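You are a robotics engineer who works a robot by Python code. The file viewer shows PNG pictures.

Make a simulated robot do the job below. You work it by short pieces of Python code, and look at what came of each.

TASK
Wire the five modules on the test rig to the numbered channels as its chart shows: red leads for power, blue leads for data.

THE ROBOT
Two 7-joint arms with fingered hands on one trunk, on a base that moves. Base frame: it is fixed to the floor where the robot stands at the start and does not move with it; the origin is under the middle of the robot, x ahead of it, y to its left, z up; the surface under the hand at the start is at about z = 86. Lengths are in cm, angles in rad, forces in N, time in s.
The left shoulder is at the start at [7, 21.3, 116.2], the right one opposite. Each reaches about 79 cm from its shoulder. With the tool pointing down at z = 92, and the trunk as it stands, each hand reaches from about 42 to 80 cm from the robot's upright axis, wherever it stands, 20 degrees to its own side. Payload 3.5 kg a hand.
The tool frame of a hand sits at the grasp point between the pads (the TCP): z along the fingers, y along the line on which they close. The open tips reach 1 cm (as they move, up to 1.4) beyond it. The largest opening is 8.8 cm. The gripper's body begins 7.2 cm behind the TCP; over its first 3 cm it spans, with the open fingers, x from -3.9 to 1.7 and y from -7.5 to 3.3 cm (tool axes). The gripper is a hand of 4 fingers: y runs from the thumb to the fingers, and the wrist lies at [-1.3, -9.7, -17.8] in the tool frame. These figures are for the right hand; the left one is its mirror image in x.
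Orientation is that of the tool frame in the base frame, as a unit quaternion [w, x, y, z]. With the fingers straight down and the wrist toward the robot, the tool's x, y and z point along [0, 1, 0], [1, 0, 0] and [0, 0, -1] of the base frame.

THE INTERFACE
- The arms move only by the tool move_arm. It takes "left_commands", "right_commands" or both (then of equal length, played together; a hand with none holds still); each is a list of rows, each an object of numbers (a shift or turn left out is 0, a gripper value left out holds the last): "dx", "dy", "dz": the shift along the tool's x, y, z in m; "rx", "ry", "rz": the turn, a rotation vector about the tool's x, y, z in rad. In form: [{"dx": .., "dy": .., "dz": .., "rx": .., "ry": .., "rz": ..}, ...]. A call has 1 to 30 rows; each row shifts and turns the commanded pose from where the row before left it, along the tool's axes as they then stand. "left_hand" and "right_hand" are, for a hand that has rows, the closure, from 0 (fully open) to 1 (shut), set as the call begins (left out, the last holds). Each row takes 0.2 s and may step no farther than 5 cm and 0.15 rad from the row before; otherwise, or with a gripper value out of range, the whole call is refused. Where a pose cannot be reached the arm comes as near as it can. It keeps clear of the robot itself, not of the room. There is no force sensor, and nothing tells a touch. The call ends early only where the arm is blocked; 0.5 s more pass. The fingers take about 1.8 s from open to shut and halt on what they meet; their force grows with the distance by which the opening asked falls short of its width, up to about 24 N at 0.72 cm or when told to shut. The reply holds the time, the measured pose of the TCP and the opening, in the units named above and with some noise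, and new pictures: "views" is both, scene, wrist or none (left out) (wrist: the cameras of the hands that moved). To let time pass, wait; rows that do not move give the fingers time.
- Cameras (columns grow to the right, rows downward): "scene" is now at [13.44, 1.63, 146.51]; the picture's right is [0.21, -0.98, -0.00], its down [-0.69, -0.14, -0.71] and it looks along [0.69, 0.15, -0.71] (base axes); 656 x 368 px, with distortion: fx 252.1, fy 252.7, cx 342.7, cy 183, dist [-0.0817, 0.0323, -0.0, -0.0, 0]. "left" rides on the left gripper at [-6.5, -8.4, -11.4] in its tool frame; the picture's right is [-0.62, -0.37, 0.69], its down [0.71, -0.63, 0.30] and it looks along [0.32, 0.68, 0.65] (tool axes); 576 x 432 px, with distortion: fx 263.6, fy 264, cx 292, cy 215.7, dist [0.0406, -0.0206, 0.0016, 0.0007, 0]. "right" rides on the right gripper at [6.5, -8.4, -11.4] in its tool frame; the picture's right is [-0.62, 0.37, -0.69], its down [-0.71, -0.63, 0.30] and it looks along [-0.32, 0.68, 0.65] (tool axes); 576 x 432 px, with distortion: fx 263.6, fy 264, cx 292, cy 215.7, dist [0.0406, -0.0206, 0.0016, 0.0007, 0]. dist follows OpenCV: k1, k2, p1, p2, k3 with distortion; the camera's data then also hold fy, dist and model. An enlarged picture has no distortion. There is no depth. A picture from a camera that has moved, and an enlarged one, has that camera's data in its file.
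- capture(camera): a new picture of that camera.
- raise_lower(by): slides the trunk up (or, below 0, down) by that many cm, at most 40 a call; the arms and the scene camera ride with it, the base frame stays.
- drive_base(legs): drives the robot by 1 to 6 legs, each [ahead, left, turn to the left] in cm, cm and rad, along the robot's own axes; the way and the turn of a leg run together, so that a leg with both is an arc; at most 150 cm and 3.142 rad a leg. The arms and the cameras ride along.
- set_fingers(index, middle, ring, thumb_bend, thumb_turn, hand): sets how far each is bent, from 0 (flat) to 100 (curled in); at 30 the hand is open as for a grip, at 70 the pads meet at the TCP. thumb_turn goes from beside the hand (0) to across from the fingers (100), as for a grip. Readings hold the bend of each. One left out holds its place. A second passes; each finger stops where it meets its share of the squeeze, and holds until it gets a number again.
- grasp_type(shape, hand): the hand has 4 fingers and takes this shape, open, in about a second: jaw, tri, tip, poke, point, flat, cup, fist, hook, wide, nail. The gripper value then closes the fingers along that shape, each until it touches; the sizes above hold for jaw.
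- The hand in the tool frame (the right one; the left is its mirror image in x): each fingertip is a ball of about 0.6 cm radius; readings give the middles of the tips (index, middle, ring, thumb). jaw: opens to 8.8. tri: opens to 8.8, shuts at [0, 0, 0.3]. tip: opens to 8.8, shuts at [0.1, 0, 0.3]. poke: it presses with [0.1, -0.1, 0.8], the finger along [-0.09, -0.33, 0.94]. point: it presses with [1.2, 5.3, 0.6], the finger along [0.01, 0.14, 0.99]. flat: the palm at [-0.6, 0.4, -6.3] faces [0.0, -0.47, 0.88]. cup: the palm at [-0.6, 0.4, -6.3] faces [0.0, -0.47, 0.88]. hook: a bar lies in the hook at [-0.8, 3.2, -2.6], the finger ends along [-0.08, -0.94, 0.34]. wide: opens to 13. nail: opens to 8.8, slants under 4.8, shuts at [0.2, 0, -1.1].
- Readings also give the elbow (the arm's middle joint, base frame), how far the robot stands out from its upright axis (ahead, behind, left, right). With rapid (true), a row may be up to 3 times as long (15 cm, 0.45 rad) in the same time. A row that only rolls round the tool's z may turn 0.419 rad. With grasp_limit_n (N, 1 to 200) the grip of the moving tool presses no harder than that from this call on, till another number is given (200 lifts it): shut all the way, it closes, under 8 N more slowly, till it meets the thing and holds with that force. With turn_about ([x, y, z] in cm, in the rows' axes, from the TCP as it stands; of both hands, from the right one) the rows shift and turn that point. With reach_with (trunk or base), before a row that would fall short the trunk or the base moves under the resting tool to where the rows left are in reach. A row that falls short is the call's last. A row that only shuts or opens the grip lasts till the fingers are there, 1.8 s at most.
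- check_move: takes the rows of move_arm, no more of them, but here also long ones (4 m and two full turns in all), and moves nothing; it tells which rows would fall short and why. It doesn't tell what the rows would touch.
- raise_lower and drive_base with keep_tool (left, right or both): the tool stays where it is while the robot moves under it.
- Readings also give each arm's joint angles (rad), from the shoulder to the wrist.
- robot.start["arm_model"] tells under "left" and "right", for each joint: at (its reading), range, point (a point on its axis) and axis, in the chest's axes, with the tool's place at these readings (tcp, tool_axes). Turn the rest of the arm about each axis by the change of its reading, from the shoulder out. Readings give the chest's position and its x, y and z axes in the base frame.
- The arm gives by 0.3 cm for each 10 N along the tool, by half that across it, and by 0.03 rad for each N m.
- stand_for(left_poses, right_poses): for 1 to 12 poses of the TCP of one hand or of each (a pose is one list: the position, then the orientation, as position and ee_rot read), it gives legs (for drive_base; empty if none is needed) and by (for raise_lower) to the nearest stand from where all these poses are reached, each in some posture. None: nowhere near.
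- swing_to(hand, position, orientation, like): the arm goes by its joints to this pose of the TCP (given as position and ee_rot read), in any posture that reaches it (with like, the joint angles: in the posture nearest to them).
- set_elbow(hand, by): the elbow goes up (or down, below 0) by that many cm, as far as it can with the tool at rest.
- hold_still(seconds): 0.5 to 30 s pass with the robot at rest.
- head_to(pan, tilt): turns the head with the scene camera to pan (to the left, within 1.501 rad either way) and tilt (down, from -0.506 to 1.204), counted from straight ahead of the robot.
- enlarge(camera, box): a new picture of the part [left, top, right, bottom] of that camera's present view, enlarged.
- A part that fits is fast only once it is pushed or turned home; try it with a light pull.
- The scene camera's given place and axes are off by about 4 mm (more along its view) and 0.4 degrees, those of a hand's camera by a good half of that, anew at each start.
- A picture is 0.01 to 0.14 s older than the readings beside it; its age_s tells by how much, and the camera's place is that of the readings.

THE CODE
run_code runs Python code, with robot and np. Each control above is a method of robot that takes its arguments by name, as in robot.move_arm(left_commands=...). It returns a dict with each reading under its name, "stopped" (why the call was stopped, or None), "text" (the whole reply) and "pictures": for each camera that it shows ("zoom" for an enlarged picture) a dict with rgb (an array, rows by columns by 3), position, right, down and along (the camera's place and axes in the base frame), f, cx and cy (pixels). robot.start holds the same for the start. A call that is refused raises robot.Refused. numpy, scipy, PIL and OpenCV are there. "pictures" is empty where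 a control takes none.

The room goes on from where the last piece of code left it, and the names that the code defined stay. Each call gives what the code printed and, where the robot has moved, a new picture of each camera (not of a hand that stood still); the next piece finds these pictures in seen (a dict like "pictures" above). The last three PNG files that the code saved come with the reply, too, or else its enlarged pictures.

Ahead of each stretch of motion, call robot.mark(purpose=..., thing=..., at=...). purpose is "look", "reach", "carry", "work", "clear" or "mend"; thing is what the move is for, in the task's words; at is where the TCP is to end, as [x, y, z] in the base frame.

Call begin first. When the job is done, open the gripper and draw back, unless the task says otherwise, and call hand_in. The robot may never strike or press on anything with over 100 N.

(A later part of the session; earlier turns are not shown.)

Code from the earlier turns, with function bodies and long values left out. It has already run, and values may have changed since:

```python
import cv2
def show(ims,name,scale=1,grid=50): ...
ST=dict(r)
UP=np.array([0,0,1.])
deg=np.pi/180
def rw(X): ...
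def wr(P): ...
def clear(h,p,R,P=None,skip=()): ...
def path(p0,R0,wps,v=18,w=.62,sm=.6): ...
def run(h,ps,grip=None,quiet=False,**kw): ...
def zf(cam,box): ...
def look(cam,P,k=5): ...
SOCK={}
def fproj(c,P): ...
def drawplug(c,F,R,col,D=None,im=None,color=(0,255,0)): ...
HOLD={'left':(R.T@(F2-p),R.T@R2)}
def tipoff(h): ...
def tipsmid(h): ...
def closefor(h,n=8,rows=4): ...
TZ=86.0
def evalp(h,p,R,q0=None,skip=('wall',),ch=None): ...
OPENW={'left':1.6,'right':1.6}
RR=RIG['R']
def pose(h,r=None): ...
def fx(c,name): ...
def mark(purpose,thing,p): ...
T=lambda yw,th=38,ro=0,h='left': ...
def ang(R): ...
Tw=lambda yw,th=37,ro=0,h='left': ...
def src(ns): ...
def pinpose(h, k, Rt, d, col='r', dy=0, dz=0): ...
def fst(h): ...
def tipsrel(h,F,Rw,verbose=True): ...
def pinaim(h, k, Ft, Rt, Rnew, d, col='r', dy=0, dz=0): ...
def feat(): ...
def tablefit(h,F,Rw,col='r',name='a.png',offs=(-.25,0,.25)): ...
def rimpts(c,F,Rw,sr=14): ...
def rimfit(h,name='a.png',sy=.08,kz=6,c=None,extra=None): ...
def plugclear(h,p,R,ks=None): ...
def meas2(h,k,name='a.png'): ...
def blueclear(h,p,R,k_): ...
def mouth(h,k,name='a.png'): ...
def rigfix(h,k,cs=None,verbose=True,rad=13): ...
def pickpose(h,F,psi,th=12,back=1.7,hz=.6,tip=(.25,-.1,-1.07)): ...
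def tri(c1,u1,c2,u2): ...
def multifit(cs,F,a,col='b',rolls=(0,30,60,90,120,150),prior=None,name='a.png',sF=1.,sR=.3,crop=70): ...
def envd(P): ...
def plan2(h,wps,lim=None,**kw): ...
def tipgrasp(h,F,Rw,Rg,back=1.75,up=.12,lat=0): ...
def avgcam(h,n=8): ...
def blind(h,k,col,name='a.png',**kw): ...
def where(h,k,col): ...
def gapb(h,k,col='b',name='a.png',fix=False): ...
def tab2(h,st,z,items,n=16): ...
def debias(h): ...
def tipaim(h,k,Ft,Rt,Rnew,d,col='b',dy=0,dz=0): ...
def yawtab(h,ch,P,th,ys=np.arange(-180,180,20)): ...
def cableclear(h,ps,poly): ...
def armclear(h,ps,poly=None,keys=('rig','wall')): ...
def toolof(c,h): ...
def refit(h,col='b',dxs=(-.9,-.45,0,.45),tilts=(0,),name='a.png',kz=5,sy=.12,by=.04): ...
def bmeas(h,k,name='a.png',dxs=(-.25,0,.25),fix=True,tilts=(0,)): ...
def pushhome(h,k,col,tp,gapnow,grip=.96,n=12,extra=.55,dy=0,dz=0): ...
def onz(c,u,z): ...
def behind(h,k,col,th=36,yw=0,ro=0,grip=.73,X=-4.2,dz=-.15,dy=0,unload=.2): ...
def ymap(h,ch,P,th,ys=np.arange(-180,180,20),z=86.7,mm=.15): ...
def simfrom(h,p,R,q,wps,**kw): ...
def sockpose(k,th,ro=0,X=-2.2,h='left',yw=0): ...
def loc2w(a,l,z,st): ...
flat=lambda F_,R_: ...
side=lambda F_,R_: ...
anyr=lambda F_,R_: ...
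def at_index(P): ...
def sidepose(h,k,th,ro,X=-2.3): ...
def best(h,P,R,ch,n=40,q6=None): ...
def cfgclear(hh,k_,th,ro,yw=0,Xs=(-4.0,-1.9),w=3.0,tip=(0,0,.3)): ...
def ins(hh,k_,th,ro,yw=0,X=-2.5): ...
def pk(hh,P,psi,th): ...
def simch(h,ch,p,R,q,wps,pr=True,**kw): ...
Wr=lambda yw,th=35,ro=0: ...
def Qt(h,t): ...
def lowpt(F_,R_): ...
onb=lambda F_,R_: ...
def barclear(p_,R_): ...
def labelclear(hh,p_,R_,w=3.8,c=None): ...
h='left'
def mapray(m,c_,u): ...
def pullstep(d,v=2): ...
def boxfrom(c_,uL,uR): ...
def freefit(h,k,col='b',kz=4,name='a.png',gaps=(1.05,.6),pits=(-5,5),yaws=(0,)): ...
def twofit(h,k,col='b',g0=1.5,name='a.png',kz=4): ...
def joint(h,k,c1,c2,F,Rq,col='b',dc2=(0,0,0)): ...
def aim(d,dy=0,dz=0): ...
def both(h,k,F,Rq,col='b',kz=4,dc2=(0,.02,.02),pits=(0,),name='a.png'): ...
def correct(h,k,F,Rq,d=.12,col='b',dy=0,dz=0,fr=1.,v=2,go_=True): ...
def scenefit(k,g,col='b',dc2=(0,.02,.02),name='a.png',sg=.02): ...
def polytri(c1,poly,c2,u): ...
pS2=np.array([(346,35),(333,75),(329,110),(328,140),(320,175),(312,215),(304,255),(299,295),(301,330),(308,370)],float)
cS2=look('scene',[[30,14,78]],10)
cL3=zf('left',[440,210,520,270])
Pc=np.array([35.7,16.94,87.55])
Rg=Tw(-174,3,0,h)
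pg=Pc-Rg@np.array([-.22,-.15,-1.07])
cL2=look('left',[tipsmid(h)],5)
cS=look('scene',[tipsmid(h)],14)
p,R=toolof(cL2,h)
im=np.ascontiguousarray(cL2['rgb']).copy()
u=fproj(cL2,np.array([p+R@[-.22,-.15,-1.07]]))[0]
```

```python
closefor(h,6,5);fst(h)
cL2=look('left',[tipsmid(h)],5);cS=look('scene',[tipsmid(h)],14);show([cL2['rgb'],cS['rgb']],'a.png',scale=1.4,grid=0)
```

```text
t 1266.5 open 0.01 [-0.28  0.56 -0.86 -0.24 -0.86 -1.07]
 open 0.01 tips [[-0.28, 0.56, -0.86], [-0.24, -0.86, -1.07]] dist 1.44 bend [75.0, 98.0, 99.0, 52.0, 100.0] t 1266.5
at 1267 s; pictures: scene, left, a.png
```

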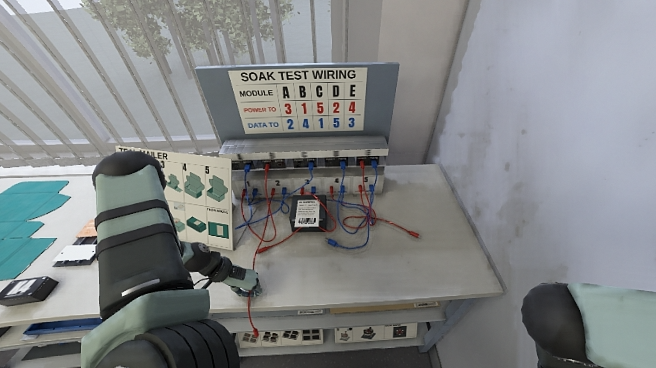

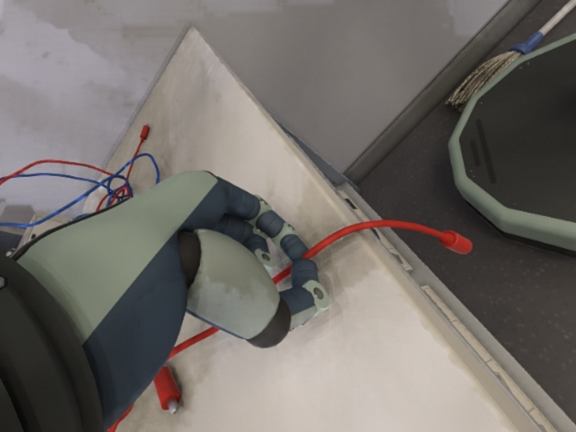

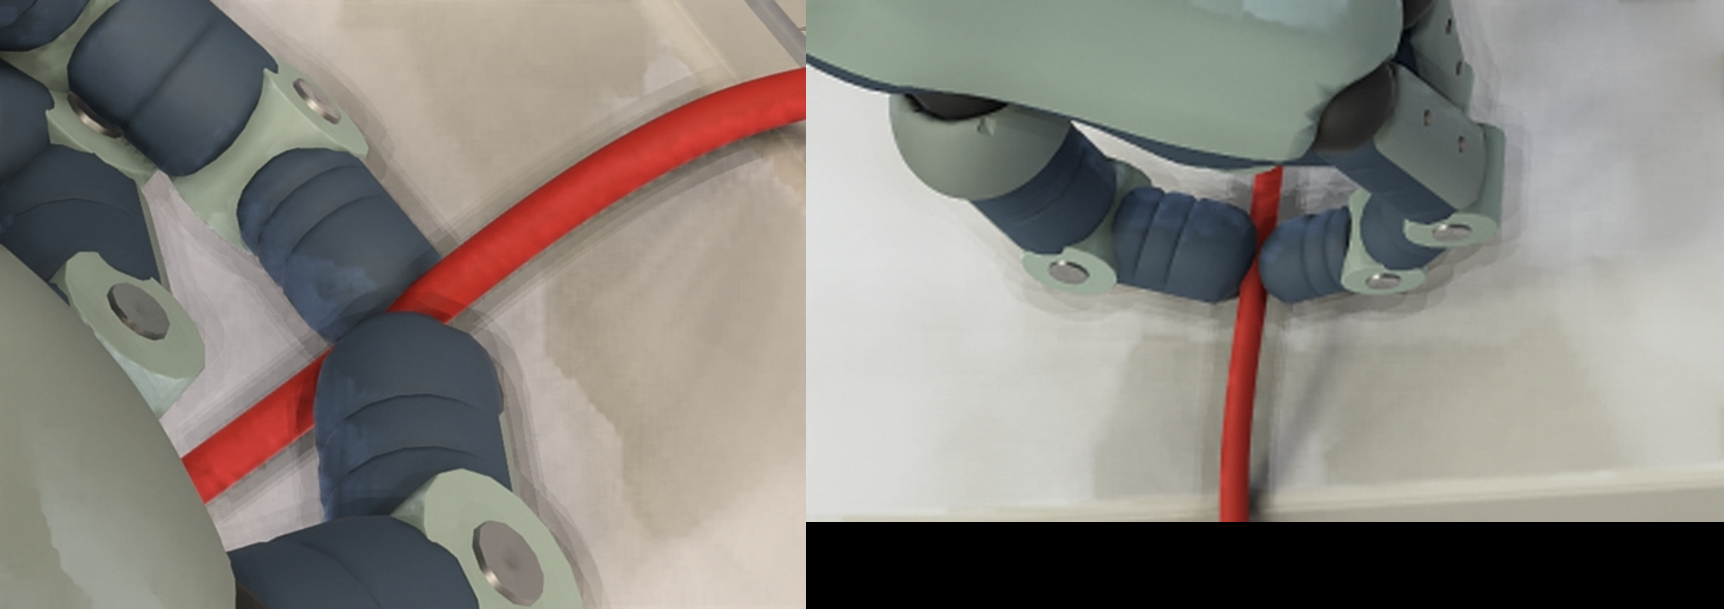

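```python
p,R=pose(h)
ps=plan2(h,[(p+[.6,0,4],R,6),(p+[2.5,-.2,10],Tw(-168,3,0,h)),(np.array([40.5,15.5,101.]),Tw(-158,3,0,h))],v=9)
mark('mend','red lead from channel 2: lift its plug back on to the bench',[40.5,15.5,101])
if plan2.ok: run(h,ps);fst(h)
cS=look('scene',[[40,12,92]],4);show([cS['rgb']],'a.png',scale=1.6,grid=0)
```

```text
sim rows 13 err 0.00 margin 0.43 q [ 2.47  0.66 -1.11  2.02 -1.04 -0.36 -1.54] elbow [ 33.  17. 143.] {'rig': (29.8, 32, 12), 'board': (12.7, 19, 0), 'table': (1.0, 40, 0), 'wall': (65.3, 54, 12), 'box': (15.6, 46, 9)} 
check: every row is in reach 
t 1269.4 left [ 40.48  15.61 100.97] err [-0.02  0.11 -0.03] [-0.   0.1 -0.1] open 0.01 q [ 2.6   0.71 -1.09  2.03 -0.88 -0.4  -1.58] chest z 127.26
 open 0.01 tips [[-0.27, 0.52, -0.99], [-0.24, -0.86, -1.07]] dist 1.38 bend [75.0, 100.0, 100.0, 52.0, 100.0] t 1269.4
at 1271 s; pictures: scene, left, a.png
```

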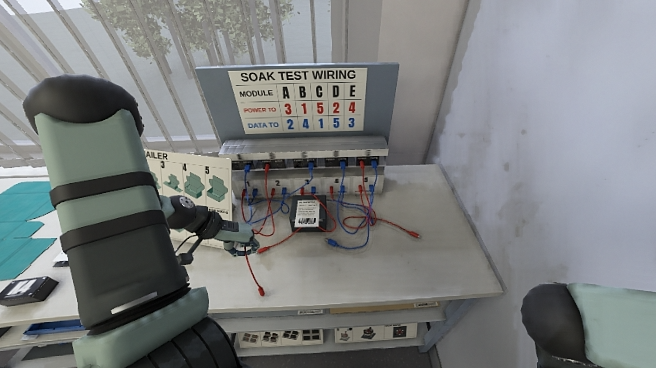

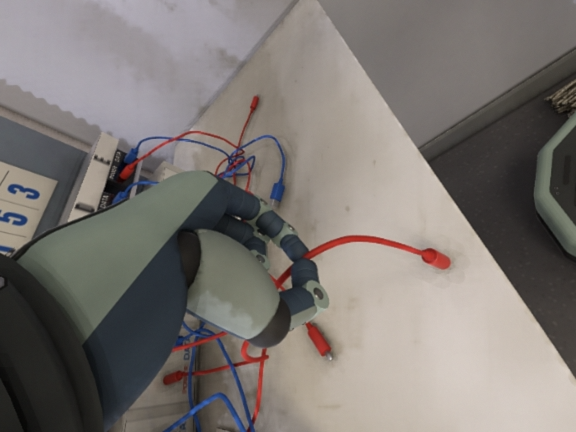

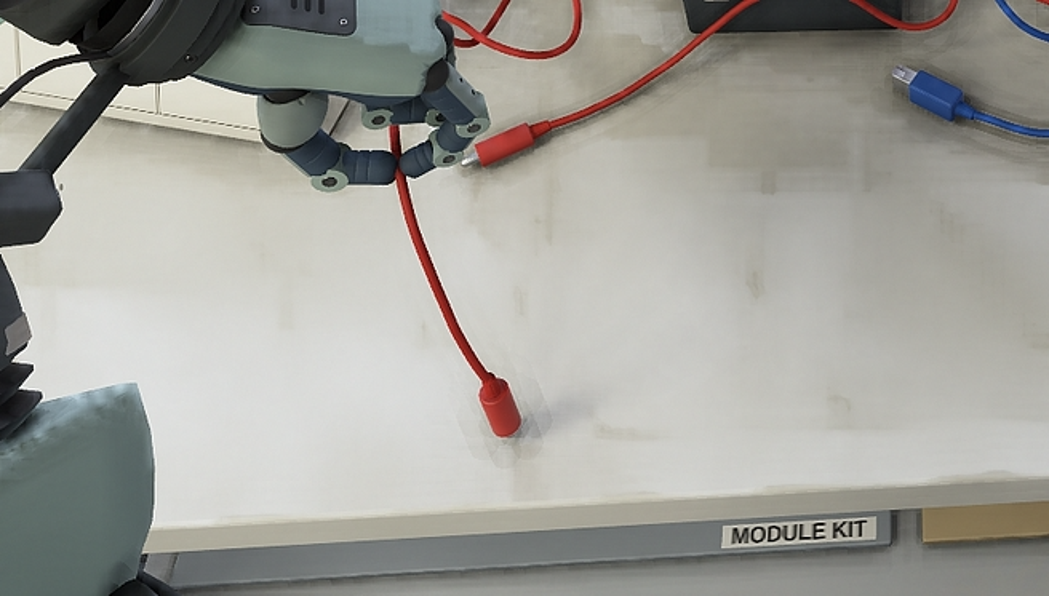

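```python
cL=look('left',[[35.5,14,88]],4)
m=(cL['rgb'][...,0].astype(int)-cL['rgb'][...,1]>70)
show([cL['rgb'],cS['rgb']],'a.png',scale=1.4)
cLf=fx(robot.capture(camera='left')['pictures']['left'],'left')
print(tri(cS,(308,240),cLf,(426,254)),tri(cS,(317,266),cLf,(444,263)))
```

```text
(array([36.668, 13.457, 89.84 ]), np.float64(0.06542532469708859)) (array([36.302, 13.496, 86.274]), np.float64(0.14256452449038234))
at 1271 s; pictures: a.png
```

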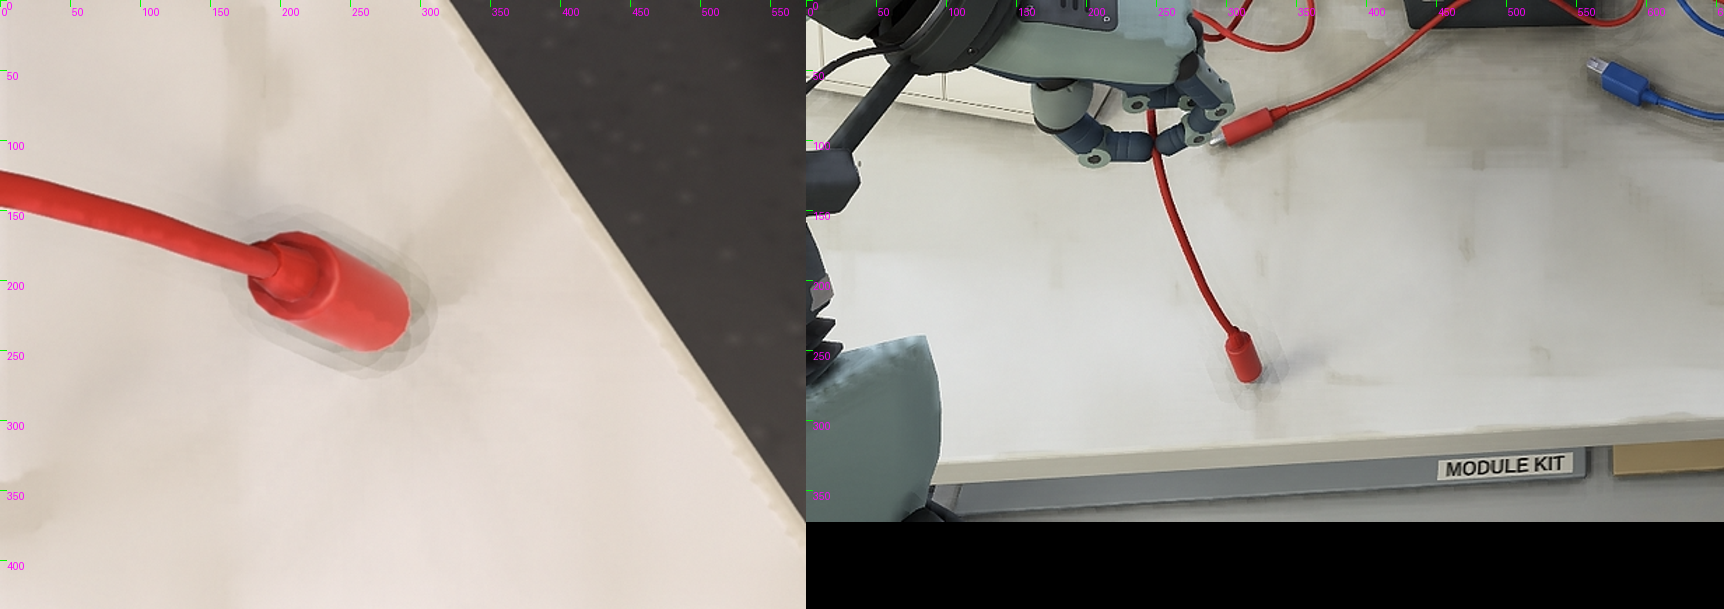

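```python
p,R=pose(h)
wps=[(p+[.8,-1,2],Tw(-150,3,0,h)),(np.array([43.3,7,103.]),Tw(-108,3,0,h)),(np.array([43.4,7.4,100.2]),Tw(-105,3,0,h),6),(np.array([43.9,11.5,96.]),Tw(-103,3,0,h),8),(np.array([44.6,17.5,88.6]),Tw(-102,3,0,h),9)]
ps=plan2(h,wps,v=9)
mark('mend','red lead from channel 2: lay its plug on the bench',wps[-1][0])
if plan2.ok: run(h,ps);fst(h)
cS=look('scene',[[44,10,87]],4);show([cS['rgb']],'a.png',scale=1.6)
```

```text
sim rows 22 err 0.00 margin 0.10 q [ 1.99  0.78 -0.72  1.99 -0.9   0.53 -0.83] elbow [ 37.  17. 133.] {'rig': (25.5, 42, 20), 'board': (7.9, 46, 21), 'table': (3.0, 40, 21), 'wall': (57.1, 53, 9), 'box': (9.0, 42, 16)} 
check: every row is in reach 
t 1275.4 left [44.66 17.35 88.56] err [ 0.06 -0.15 -0.04] [0.  0.1 0.3] open 0.01 q [ 2.16  0.93 -0.68  2.   -0.73  0.48 -0.94] chest z 127.26
 open 0.01 tips [[-0.27, 0.52, -0.99], [-0.24, -0.86, -1.07]] dist 1.38 bend [75.0, 100.0, 100.0, 52.0, 100.0] t 1275.4
at 1276 s; pictures: scene, left, a.png
```

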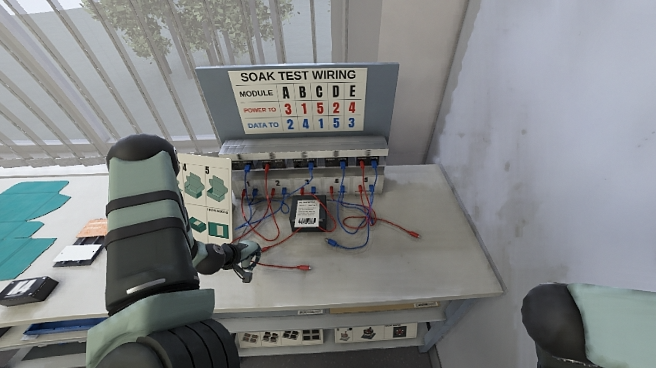

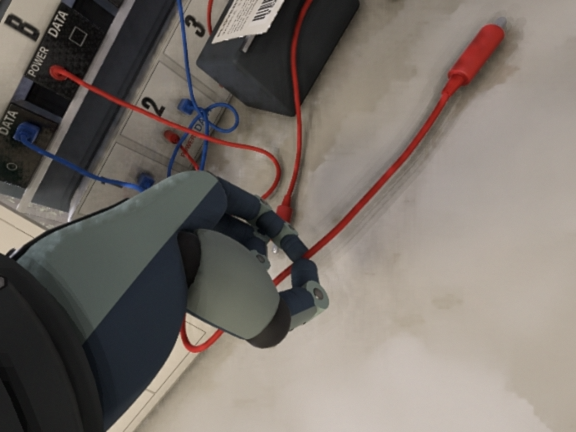

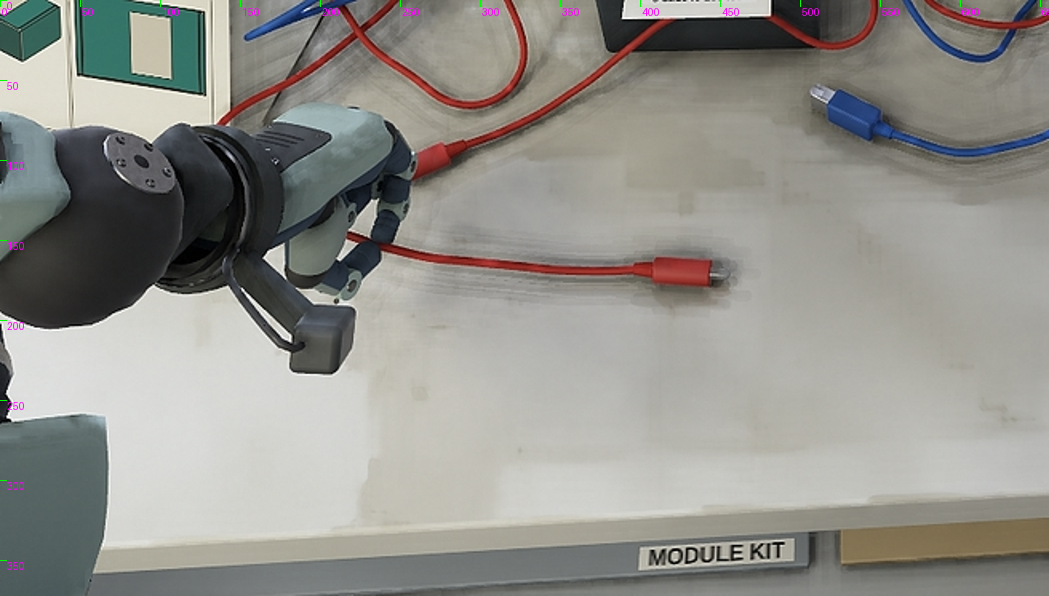

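```python
F0=onz(cS,(443,171),TZ+.65);B0=onz(cS,(408,169),TZ+.65);onbench=lambda F,R:np.r_[(F[2]-TZ-.65)/.03,R[2,0]/.03]
FR1,RR1=multifit([look('scene',[F0],12)],F0,F0-B0,col='r',prior=onbench,name=None);psi=np.arctan2(RR1[1,0],RR1[0,0])/deg
pg,Rg=pickpose(h,FR1,psi,th=11,back=1.75,hz=.62);p,R=pose(h)
ps=plan2(h,[(p+[0,-2,2.0],R,8),(pg+[0,3,4.5],Rg),(pg+[0,0,2.6],Rg)],v=14)
mark('reach','red lead from channel 2 (free end)',pg)
if plan2.ok:
    run(h,[(p,R)]*2+ps,grip=.775,grasp_limit_n=10);fst(h)
    c=look('scene',[FR1],10);show([drawplug(c,FR1,RR1,'r')],'b.png',grid=0)
    FR1,RR1=tablefit(h,FR1,RR1,'r',offs=(-.5,0,.5))
```

```text
75 [45.21  1.55 86.65] yaw -91 pitch -1 roll 0
sim rows 10 err 0.00 margin 0.36 q [ 2.    0.66 -0.22  2.13 -0.34  0.81 -0.32] elbow [ 39.  12. 134.] {'rig': (25.4, 42, 0), 'board': (8.1, 46, 0), 'table': (2.6, 40, 9), 'wall': (54.3, 36, 9), 'box': (5.5, 42, 6)} 
check: every row is in reach 
t 1279.0 left [45.32  3.33 88.18] err [-0.02 -0.01  0.06] [ 0.3 -0.1 -0.1] open 2.13 q [ 2.01  0.74 -0.19  2.13 -0.31  0.8  -0.38] chest z 127.34
 open 2.13 tips [[-0.17, 1.68, -1.0], [-0.21, -1.71, -1.21]] dist 3.40 bend [71.0, 93.0, 95.0, 50.0, 100.0] t 1279.0
 fit 88 [45.45  1.54 86.57] yaw -89.8 pitch -1.7 roll 0.1
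 tips vs plug [[-1.7, 1.73, 2.58], [-2.1, -1.63, 2.79]] mid [-1.9   0.05  2.68]
at 1279 s; pictures: scene, left, b.png, a.png
```

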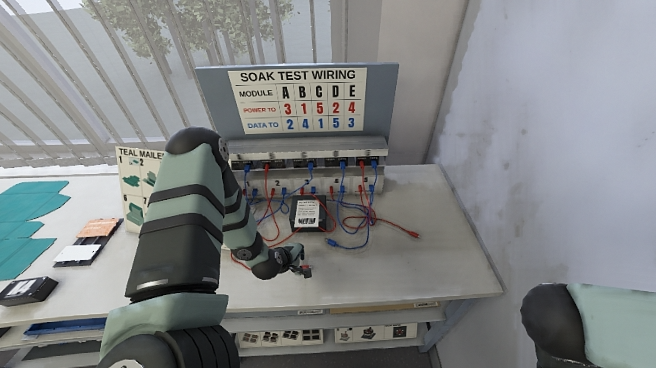

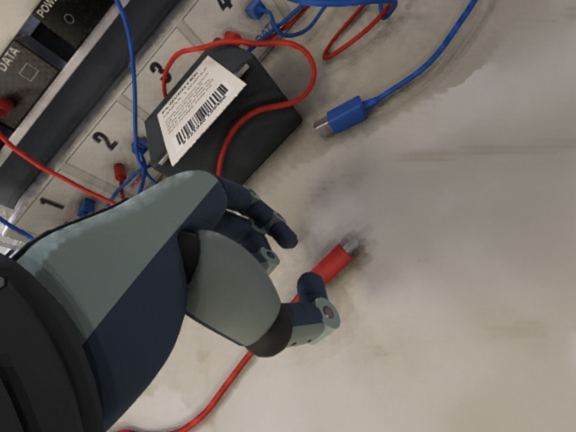

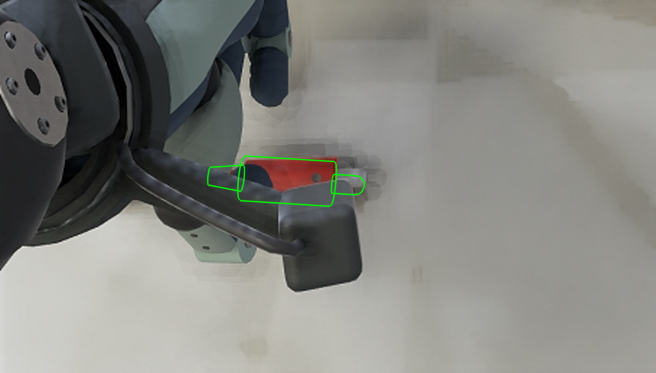

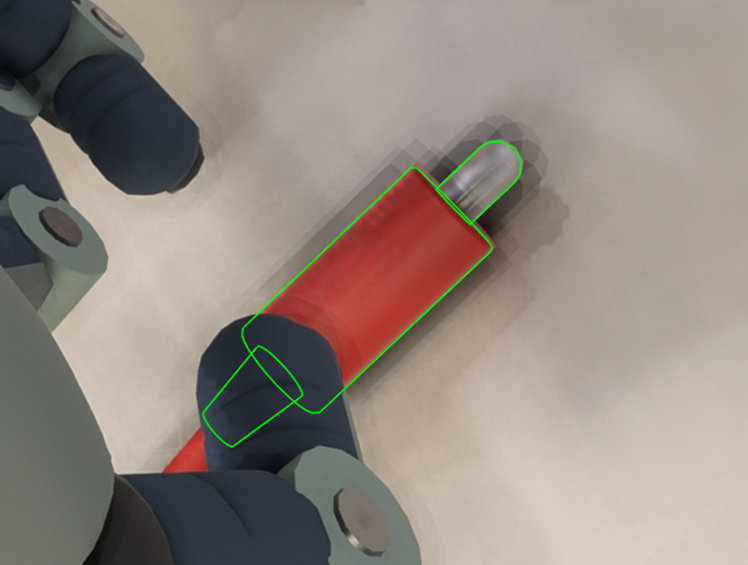

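```python
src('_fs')
qD=[1.72,0.01,-0.08,0.67,0.77,-0.63,1.82]
for ro in (-10,-20,-30,-45,-60):
  for th,X in ((21,-1.9),(30,-3.0),(30,-4.1)):
    Rg_=T(0,th,ro,h);q_=rw(SOCK['DP']+[X,0,0])-Rg_@np.array([-.25,-.15,-1.07]);OPENW[h]=2.0
    e,mg,cl,qq=evalp(h,q_,Rg_,q0=qD);print(ro,th,X,'err %.2f margin %.2f'%(e,mg),{a:b for a,b in cl.items() if b[0]<5},plugclear(h,q_,Rg_),qq.round(2))
```

```text
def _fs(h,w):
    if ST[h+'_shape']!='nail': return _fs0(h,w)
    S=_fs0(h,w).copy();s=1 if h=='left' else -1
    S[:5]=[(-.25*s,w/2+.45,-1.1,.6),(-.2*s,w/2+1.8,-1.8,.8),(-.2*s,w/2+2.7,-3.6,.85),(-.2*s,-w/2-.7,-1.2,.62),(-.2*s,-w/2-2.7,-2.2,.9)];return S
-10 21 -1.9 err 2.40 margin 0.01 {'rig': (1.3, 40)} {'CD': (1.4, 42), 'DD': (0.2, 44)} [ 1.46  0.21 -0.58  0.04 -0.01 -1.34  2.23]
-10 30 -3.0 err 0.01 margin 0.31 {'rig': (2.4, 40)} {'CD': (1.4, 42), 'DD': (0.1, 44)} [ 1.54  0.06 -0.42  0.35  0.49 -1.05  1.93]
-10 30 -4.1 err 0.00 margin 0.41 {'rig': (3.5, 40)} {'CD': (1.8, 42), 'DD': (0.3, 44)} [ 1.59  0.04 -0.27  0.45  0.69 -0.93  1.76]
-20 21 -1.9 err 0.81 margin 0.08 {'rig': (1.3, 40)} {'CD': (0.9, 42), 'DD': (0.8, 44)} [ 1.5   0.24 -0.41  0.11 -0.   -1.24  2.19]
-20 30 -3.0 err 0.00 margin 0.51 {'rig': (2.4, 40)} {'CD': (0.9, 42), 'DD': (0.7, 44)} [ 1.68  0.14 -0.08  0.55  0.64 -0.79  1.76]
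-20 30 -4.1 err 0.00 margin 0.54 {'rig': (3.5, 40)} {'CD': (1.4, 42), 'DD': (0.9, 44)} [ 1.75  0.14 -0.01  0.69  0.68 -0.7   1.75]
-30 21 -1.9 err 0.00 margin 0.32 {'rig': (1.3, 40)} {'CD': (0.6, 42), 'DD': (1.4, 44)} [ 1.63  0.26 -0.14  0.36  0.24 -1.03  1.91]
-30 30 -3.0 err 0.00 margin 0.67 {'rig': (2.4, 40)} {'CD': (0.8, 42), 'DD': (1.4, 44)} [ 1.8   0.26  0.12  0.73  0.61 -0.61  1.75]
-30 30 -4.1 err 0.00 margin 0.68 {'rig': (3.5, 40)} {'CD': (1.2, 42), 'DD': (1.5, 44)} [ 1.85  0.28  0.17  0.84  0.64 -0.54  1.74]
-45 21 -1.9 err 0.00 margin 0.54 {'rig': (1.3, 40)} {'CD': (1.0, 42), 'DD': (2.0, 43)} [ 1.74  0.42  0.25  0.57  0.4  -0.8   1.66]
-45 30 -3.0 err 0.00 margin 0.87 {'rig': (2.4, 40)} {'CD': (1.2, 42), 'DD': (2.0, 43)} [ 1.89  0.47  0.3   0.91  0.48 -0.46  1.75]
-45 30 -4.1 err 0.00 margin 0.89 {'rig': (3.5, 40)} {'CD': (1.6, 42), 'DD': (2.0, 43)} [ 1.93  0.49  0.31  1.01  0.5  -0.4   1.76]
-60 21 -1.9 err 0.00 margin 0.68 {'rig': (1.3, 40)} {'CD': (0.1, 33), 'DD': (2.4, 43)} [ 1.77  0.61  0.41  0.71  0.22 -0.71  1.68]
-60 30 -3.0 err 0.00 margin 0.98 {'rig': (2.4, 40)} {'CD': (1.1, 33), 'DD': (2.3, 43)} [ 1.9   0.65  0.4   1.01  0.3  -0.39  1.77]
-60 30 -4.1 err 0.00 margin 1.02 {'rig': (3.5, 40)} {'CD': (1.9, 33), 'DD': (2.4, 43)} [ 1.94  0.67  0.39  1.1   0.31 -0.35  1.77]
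at 1279 s; pictures: none, as the robot has not moved
```

```python
p,R=pose(h);a_=RR1[:,0].copy();a_[2]=0;a_/=np.linalg.norm(a_);y_=np.cross(UP,a_);psi=np.arctan2(a_[1],a_[0])/deg
Rg=Tw(psi,11,0,h);m=tipsmid(h);tgt=FR1-a_*1.75+y_*.03;tgt[2]=TZ+.6
pg=tgt-Rg@(R.T@(m-p))
mark('reach','red lead from channel 2 (free end)',pg)
run(h,path(p,R,[(pg+[0,0,1.4],Rg),(pg,Rg)],v=4,w=.4,sm=.4)+[(pg,Rg)]);o=tipsrel(h,FR1,RR1)
zz=(np.array(ST[h+'_fingertips'])[[0,3]]@pose(h)[1].T+pose(h)[0])[:,2]-TZ;print(zz)
if zz.mean()<.75 and abs(o.mean(0)[1])<.35:
    closefor(h,7,5);fst(h);p,R=pose(h);HOLD[h]=(R.T@(FR1-p),R.T@RR1);refit(h,'r',dxs=(-.3,0,.3))
```

```text
t 1280.6 left [45.26  3.33 85.49] err [-0.05  0.07  0.01] [-0.3 -0.1 -0. ] open 2.12 q [ 1.87  0.73 -0.06  2.08 -0.16  0.9  -0.18] chest z 127.35
 tips vs plug [[-1.81, 1.58, -0.06], [-1.83, -1.71, 0.1]] mid [-1.82 -0.07  0.02]
[0.567 0.709]
t 1282.3 open 0.83 [-0.3   0.94 -1.09 -0.2  -1.19 -1.15]
 open 0.83 tips [[-0.3, 0.94, -1.09], [-0.2, -1.19, -1.15]] dist 2.13 bend [74.0, 98.0, 99.0, 50.0, 100.0] t 1282.3
 refit [134, 132, 131] [-2.05 -0.29 -0.79] tilt 15.4 yaw 1.4 yaw -88.4 pitch -4.3 roll 0.1 [[-1.73, 1.27, -0.18], [-1.9, -0.85, -0.15]]
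at 1282 s; pictures: scene, left, a.png
```

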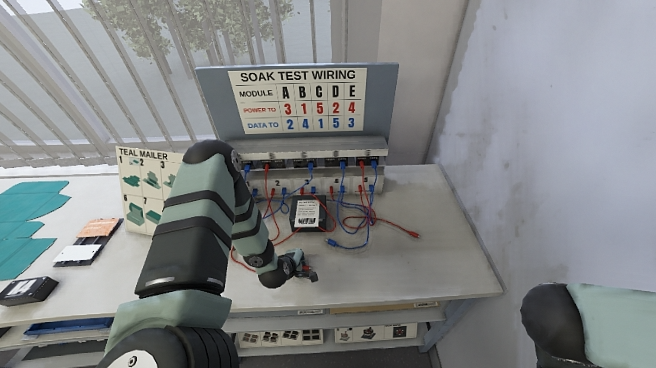

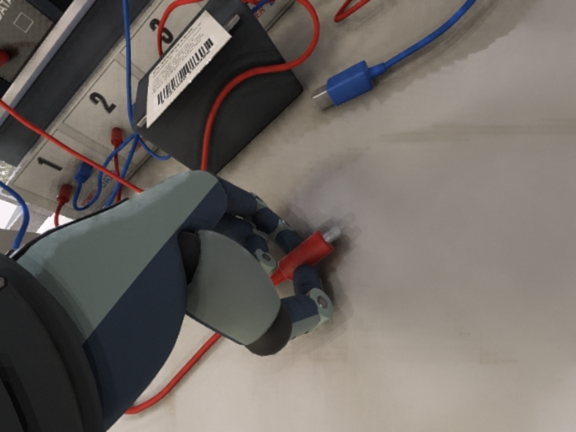

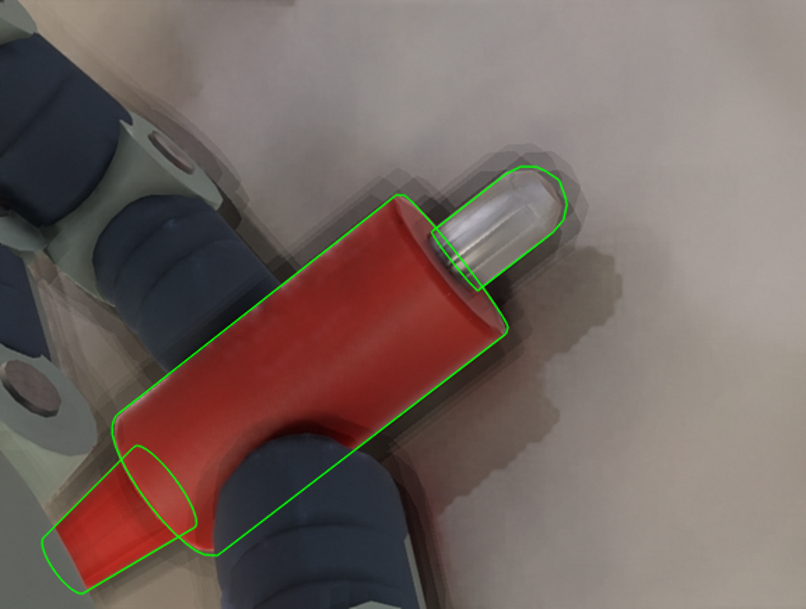

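```python
k='DP';OPENW[h]=2.0;p,R=pose(h)
wps=[(p+[0,.5,2.5],R,6),(np.array([47,7,97.]),Tw(-84,13,0,h)),(np.array([55,11,105.5]),Tw(-75,16,0,h)),(np.array([63.5,6.5,106.5]),Tw(-55,20,-10,h))]
ps=plan2(h,wps,v=13,w=.55,lim=dict(table=-.6));print([plugclear(h,*a) for a in ps[-2:]])
qs,Rs=pinpose(h,k,T(0,30,-35,h),1.0)
mark('carry','red lead from channel 2 to module D power',qs)
if plan2.ok: run(h,ps,grasp_limit_n=8);fst(h)
c=look('scene',[[60,12,92]],3);show([c['rgb']],'a.png',scale=1.8,grid=0)
```

```text
sim rows 18 err 0.00 margin 0.25 q [ 2.38  0.32 -0.47  1.68 -0.07 -0.09  0.77] elbow [ 34.   6. 146.] {'rig': (8.2, 42, 17), 'board': (11.3, 32, 13), 'table': (0.0, 40, 0), 'wall': (53.3, 36, 0), 'box': (5.1, 42, 4)} 
check: every row is in reach 
[{}, {}]
t 1286.3 left [ 63.65   6.42 106.43] err [ 0.15 -0.08 -0.07] [0.  0.3 0.2] open 0.8 q [ 2.47  0.51 -0.26  1.68  0.2  -0.08  0.59] chest z 127.3
 open 0.8 tips [[-0.25, 0.86, -1.02], [-0.18, -1.29, -1.14]] dist 2.15 bend [74.0, 98.0, 100.0, 50.0, 100.0] t 1286.3
at 1287 s; pictures: scene, left, a.png
```

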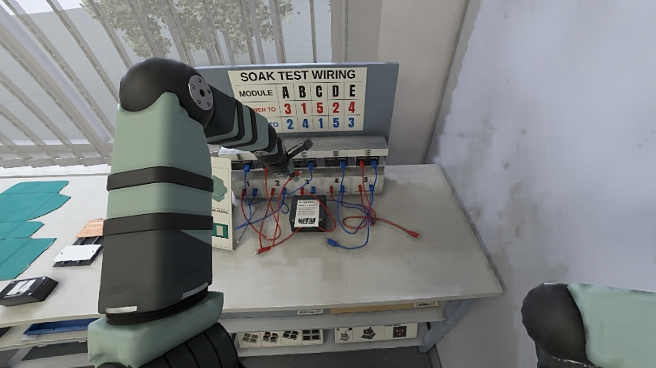

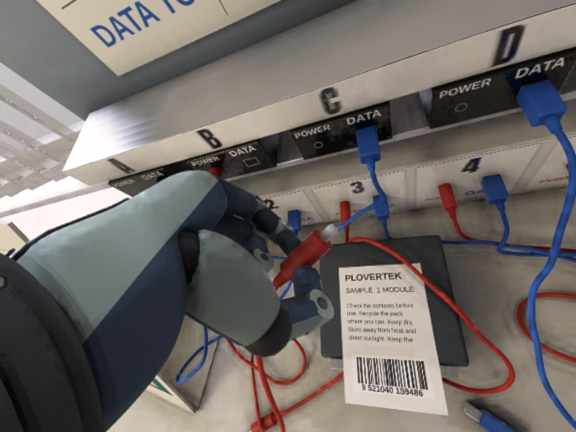

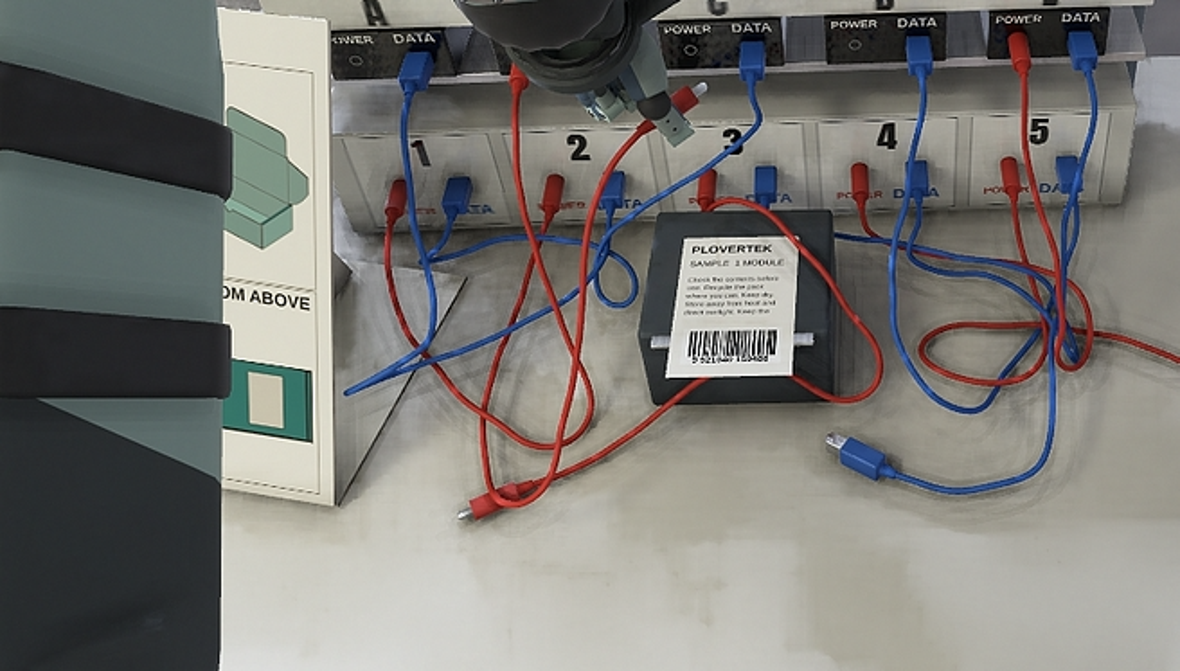

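```python
refit(h,'r',dxs=(-.3,0,.3),tilts=(0,15),name=None)
qs,Rs=pinpose(h,k,T(0,30,-35,h),1.0)
ps=plan2(h,[(qs+RR@[-4.5,1,2.5],T(-14,28,-28,h)),(qs,Rs,6)],v=11,w=.55);print([plugclear(h,*a) for a in ps[-6:]])
if plan2.ok:
    run(h,ps+[ps[-1]]);fst(h);refit(h,'r',dxs=(-.3,0,.3),tilts=(0,15),name=None);Ft,Rt=meas2(h,k)
```

```text
refit [126, 126, 126, 126] [-2.02 -0.24 -1.01] tilt 3.7 yaw 0.1 yaw -58.2 pitch 15.8 roll -9.1 [[-1.76, 1.11, -0.1], [-1.84, -1.04, 0.01]]
sim rows 16 err 0.00 margin 0.52 q [ 1.81  0.34  0.27  0.79  0.64 -0.51  1.7 ] elbow [ 39.   1. 131.] {'rig': (2.9, 40, 15), 'board': (12.8, 32, 0), 'table': (13.1, 46, 15), 'wall': (44.8, 49, 15), 'box': (5.7, 46, 15)} 
check: every row is in reach 
[{'CD': (2.5, 42)}, {'CD': (1.9, 42)}, {'CD': (1.6, 42), 'DD': (1.7, 43)}, {'CD': (1.6, 42), 'DD': (1.0, 44)}, {'CD': (1.8, 42), 'DD': (0.6, 44)}, {'CD': (1.8, 42), 'DD': (0.5, 44)}]
t 1291.0 left [ 73.68  -4.4  100.72] err [0.01 0.03 0.06] [-0.2 -0.2  0. ] open 0.82 q [ 1.84  0.35  0.24  0.84  0.61 -0.49  1.74] chest z 127.37
 open 0.82 tips [[-0.34, 0.88, -1.07], [-0.28, -1.31, -1.06]] dist 2.19 bend [74.0, 98.0, 99.0, 50.0, 100.0] t 1291.0
 refit [105, 104, 104, 103] [-2.03 -0.11 -0.62] tilt 15.3 yaw 4.4 yaw 12.2 pitch 9.7 roll -36.9 [[-1.66, 1.12, -0.01], [-1.89, -1.06, -0.04]]
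 rigfix n 6 shift(rig) [-0.012 -0.01  -0.022] rot [ 0.021  0.007 -0.065] resid [0. 0. 0. 0. 0. 0.]
 rimfit [-2.14 -0.12 -0.71] tilt 7.4 yaw -1.7 rim 19 edges 82 [[-1.86, 0.94, 0.12], [-1.86, -1.25, 0.11]]
 front [-1.64 -0.16 -0.44] ball [-1.   -0.02 -0.2 ] yaw 12.1 pitch 19.6 roll -36.4
at 1291 s; pictures: scene, left, a.png
```

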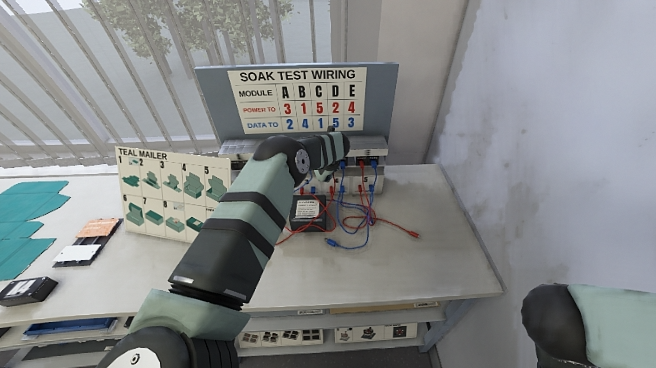

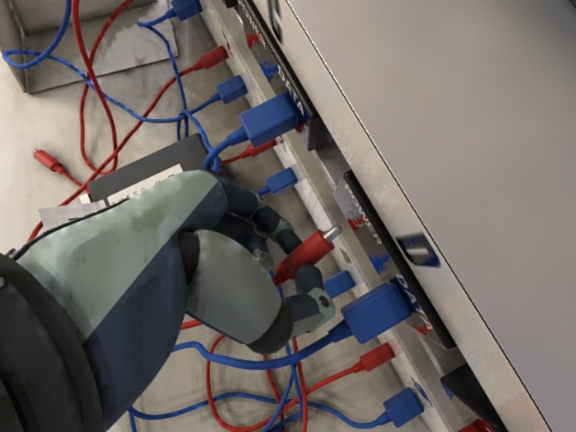

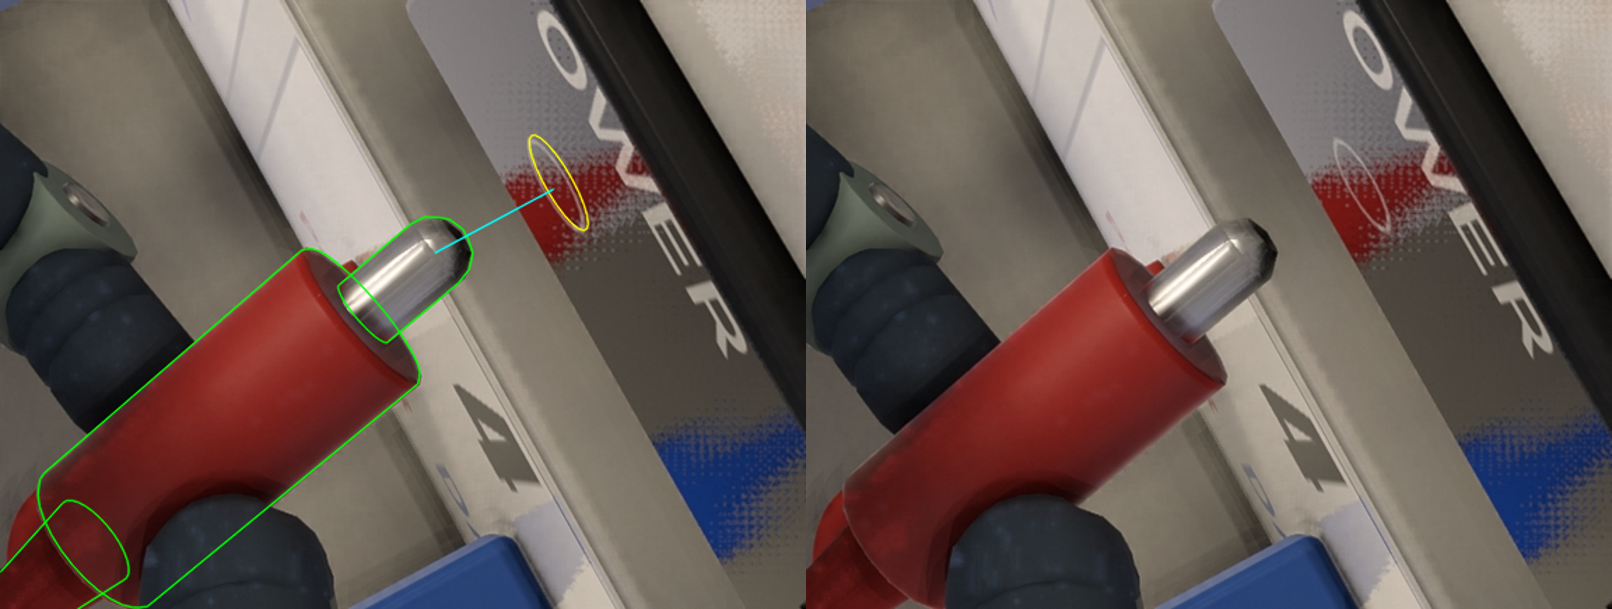

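```python
c=look('scene',[[60,4,92]],6);c2=zf('left',[20,120,230,278]);show([c['rgb'],c2['rgb']],'a.png',scale=1.5,grid=0)
```

```text
at 1291 s; pictures: a.png
```

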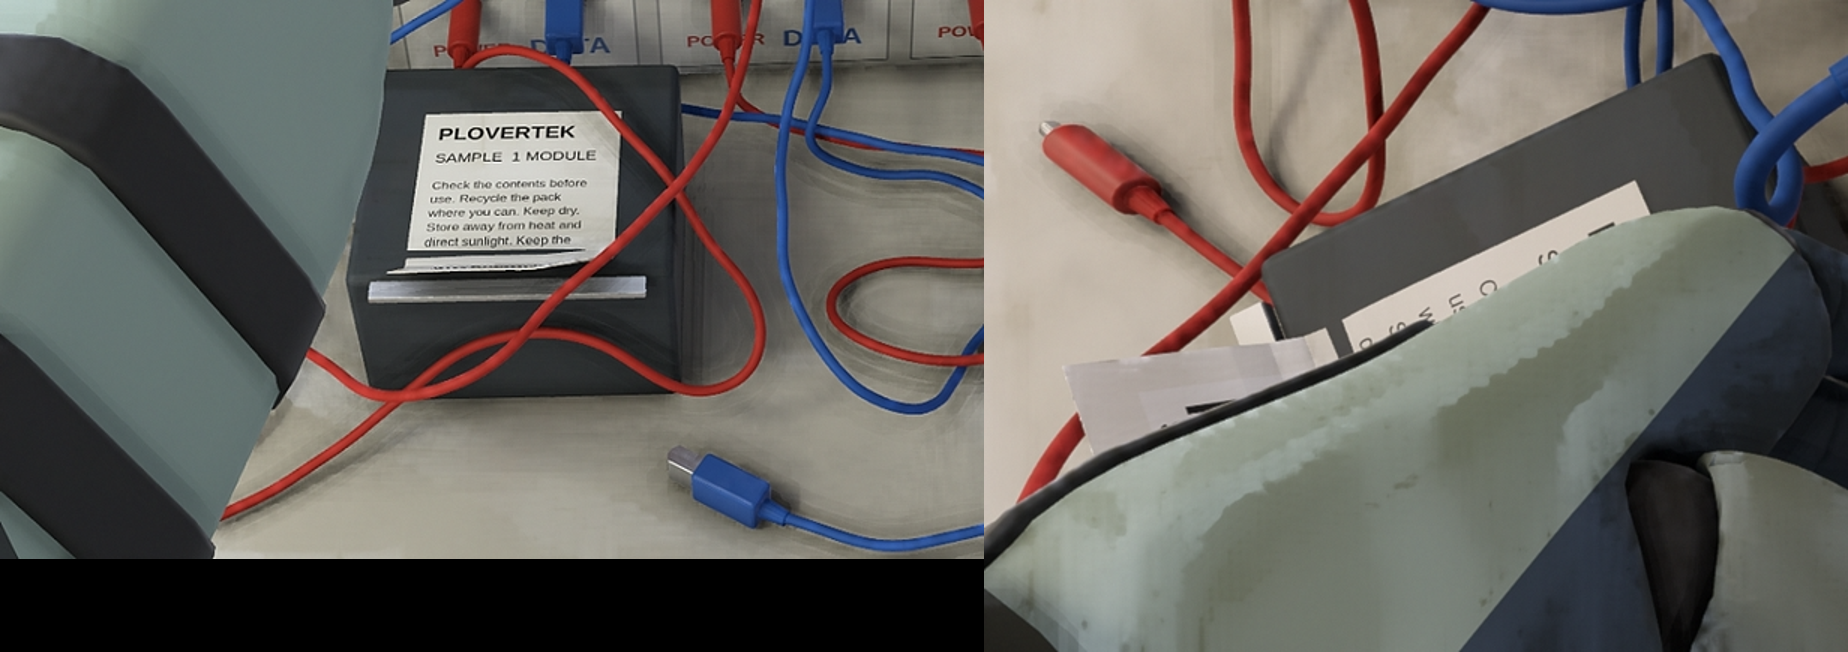

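```python
def centre(h,Ft,Rt,by=.055):
    f,Q=HOLD[h];s=-1 if h=='left' else 1;ray_=f-Q[:,0]*1.2-np.array([6.5*s,-8.4,-11.4]);ray_/=np.linalg.norm(ray_)
    ym=np.mean(np.array(tipoff(h))[:,1]);t=(ym-by*(1 if h=='left' else -1))/(ray_@Q[:,1]);HOLD[h]=(f+ray_*t,Q);Ft=Ft+pose(h)[1]@ray_*t
    print(' along the view %.2f'%t,'ball',(wr(Ft+Rt[:,0]*.7)-SOCK[k]).round(2),tipoff(h));return Ft
Ft=centre(h,Ft,Rt)
for yw,th,ro in ((0,24,-35),(-5,25,-35),(-5,27,-40),(0,22,-35)):
    Rn=T(yw,th,ro,h);q=pinaim(h,k,Ft,Rt,Rn,-.36);print(yw,th,ro,clear(h,q,Rn,None,('wall','table')),plugclear(h,q,Rn),evalp(h,q,Rn)[:2],ang(Rn@pose(h)[1].T@Rt),'camX %.1f'%wr(q+Rn@[-6.5,-8.4,-11.4])[0])
```

```text
along the view -0.37 ball [-1.01 -0.02  0.17] [[-1.98, 1.15, -0.16], [-1.97, -1.04, -0.18]]
0 24 -35 {'rig': (1.9, 40), 'board': (24.4, 9), 'box': (6.2, 46)} {'CD': (1.3, 42), 'DD': (0.8, 44)} (np.float64(0.0011586033036981454), 0.5203225837446017) yaw 8.2 pitch 14.6 roll -35.6 camX -1.0
-5 25 -35 {'rig': (1.8, 40), 'board': (23.7, 9), 'box': (6.2, 46)} {'CD': (1.1, 42), 'DD': (0.9, 44)} (np.float64(0.0005046201643416387), 0.6078183398630188) yaw 3.8 pitch 15.4 roll -35.7 camX -1.2
-5 27 -40 {'rig': (1.8, 40), 'board': (23.0, 8), 'box': (5.9, 46)} {'CD': (1.4, 33), 'DD': (1.1, 44)} (np.float64(0.00020425075102837968), 0.7076310031808215) yaw 6.5 pitch 16.1 roll -41.1 camX -1.4
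0 22 -35 {'rig': (1.9, 40), 'board': (24.2, 9), 'box': (6.4, 46)} {'CD': (1.2, 42), 'DD': (0.9, 44)} (np.float64(0.00206296184780534), 0.4597630801964707) yaw 7.0 pitch 12.9 roll -35.4 camX -0.6
at 1291 s; pictures: none, as the robot has not moved
```

```python
Rn=T(-5,25,-35,h);q=pinaim(h,k,Ft,Rt,Rn,-.36,dz=.04);q0=pinaim(h,k,Ft,Rt,Rn,.3,dz=.04)
mark('work','red plug into DP (module D power)',q)
p,R=pose(h);run(h,path(p,R,[(q0,Rn,2),(q,Rn,1)],w=.25,sm=.3)+[(q,Rn)]);fst(h)
F,Rw=mouth(h,k)
```

```text
t 1292.9 left [ 74.42  -4.01 100.74] err [-0.05 -0.03 -0.02] [ 0.   0.1 -0.3] open 0.76 q [ 1.78  0.35  0.19  0.68  0.51 -0.68  1.6 ] chest z 127.36
 open 0.76 tips [[-0.25, 0.86, -0.93], [-0.21, -1.22, -1.23]] dist 2.10 bend [73.0, 98.0, 99.0, 50.0, 100.0] t 1292.9
few matches 0
 (face match failed, last correction used)
 gap 0.92 yaw 4.6 pitch 22.0 roll 0.2 edges 84 tips mid(rig) [-2.56 -0.23 -0.89] tips vs plug [[-1.83, 0.99, -0.11], [-1.69, -1.08, 0.19]] open 0.76 camX -1.40
at 1293 s; pictures: scene, left, a.png
```

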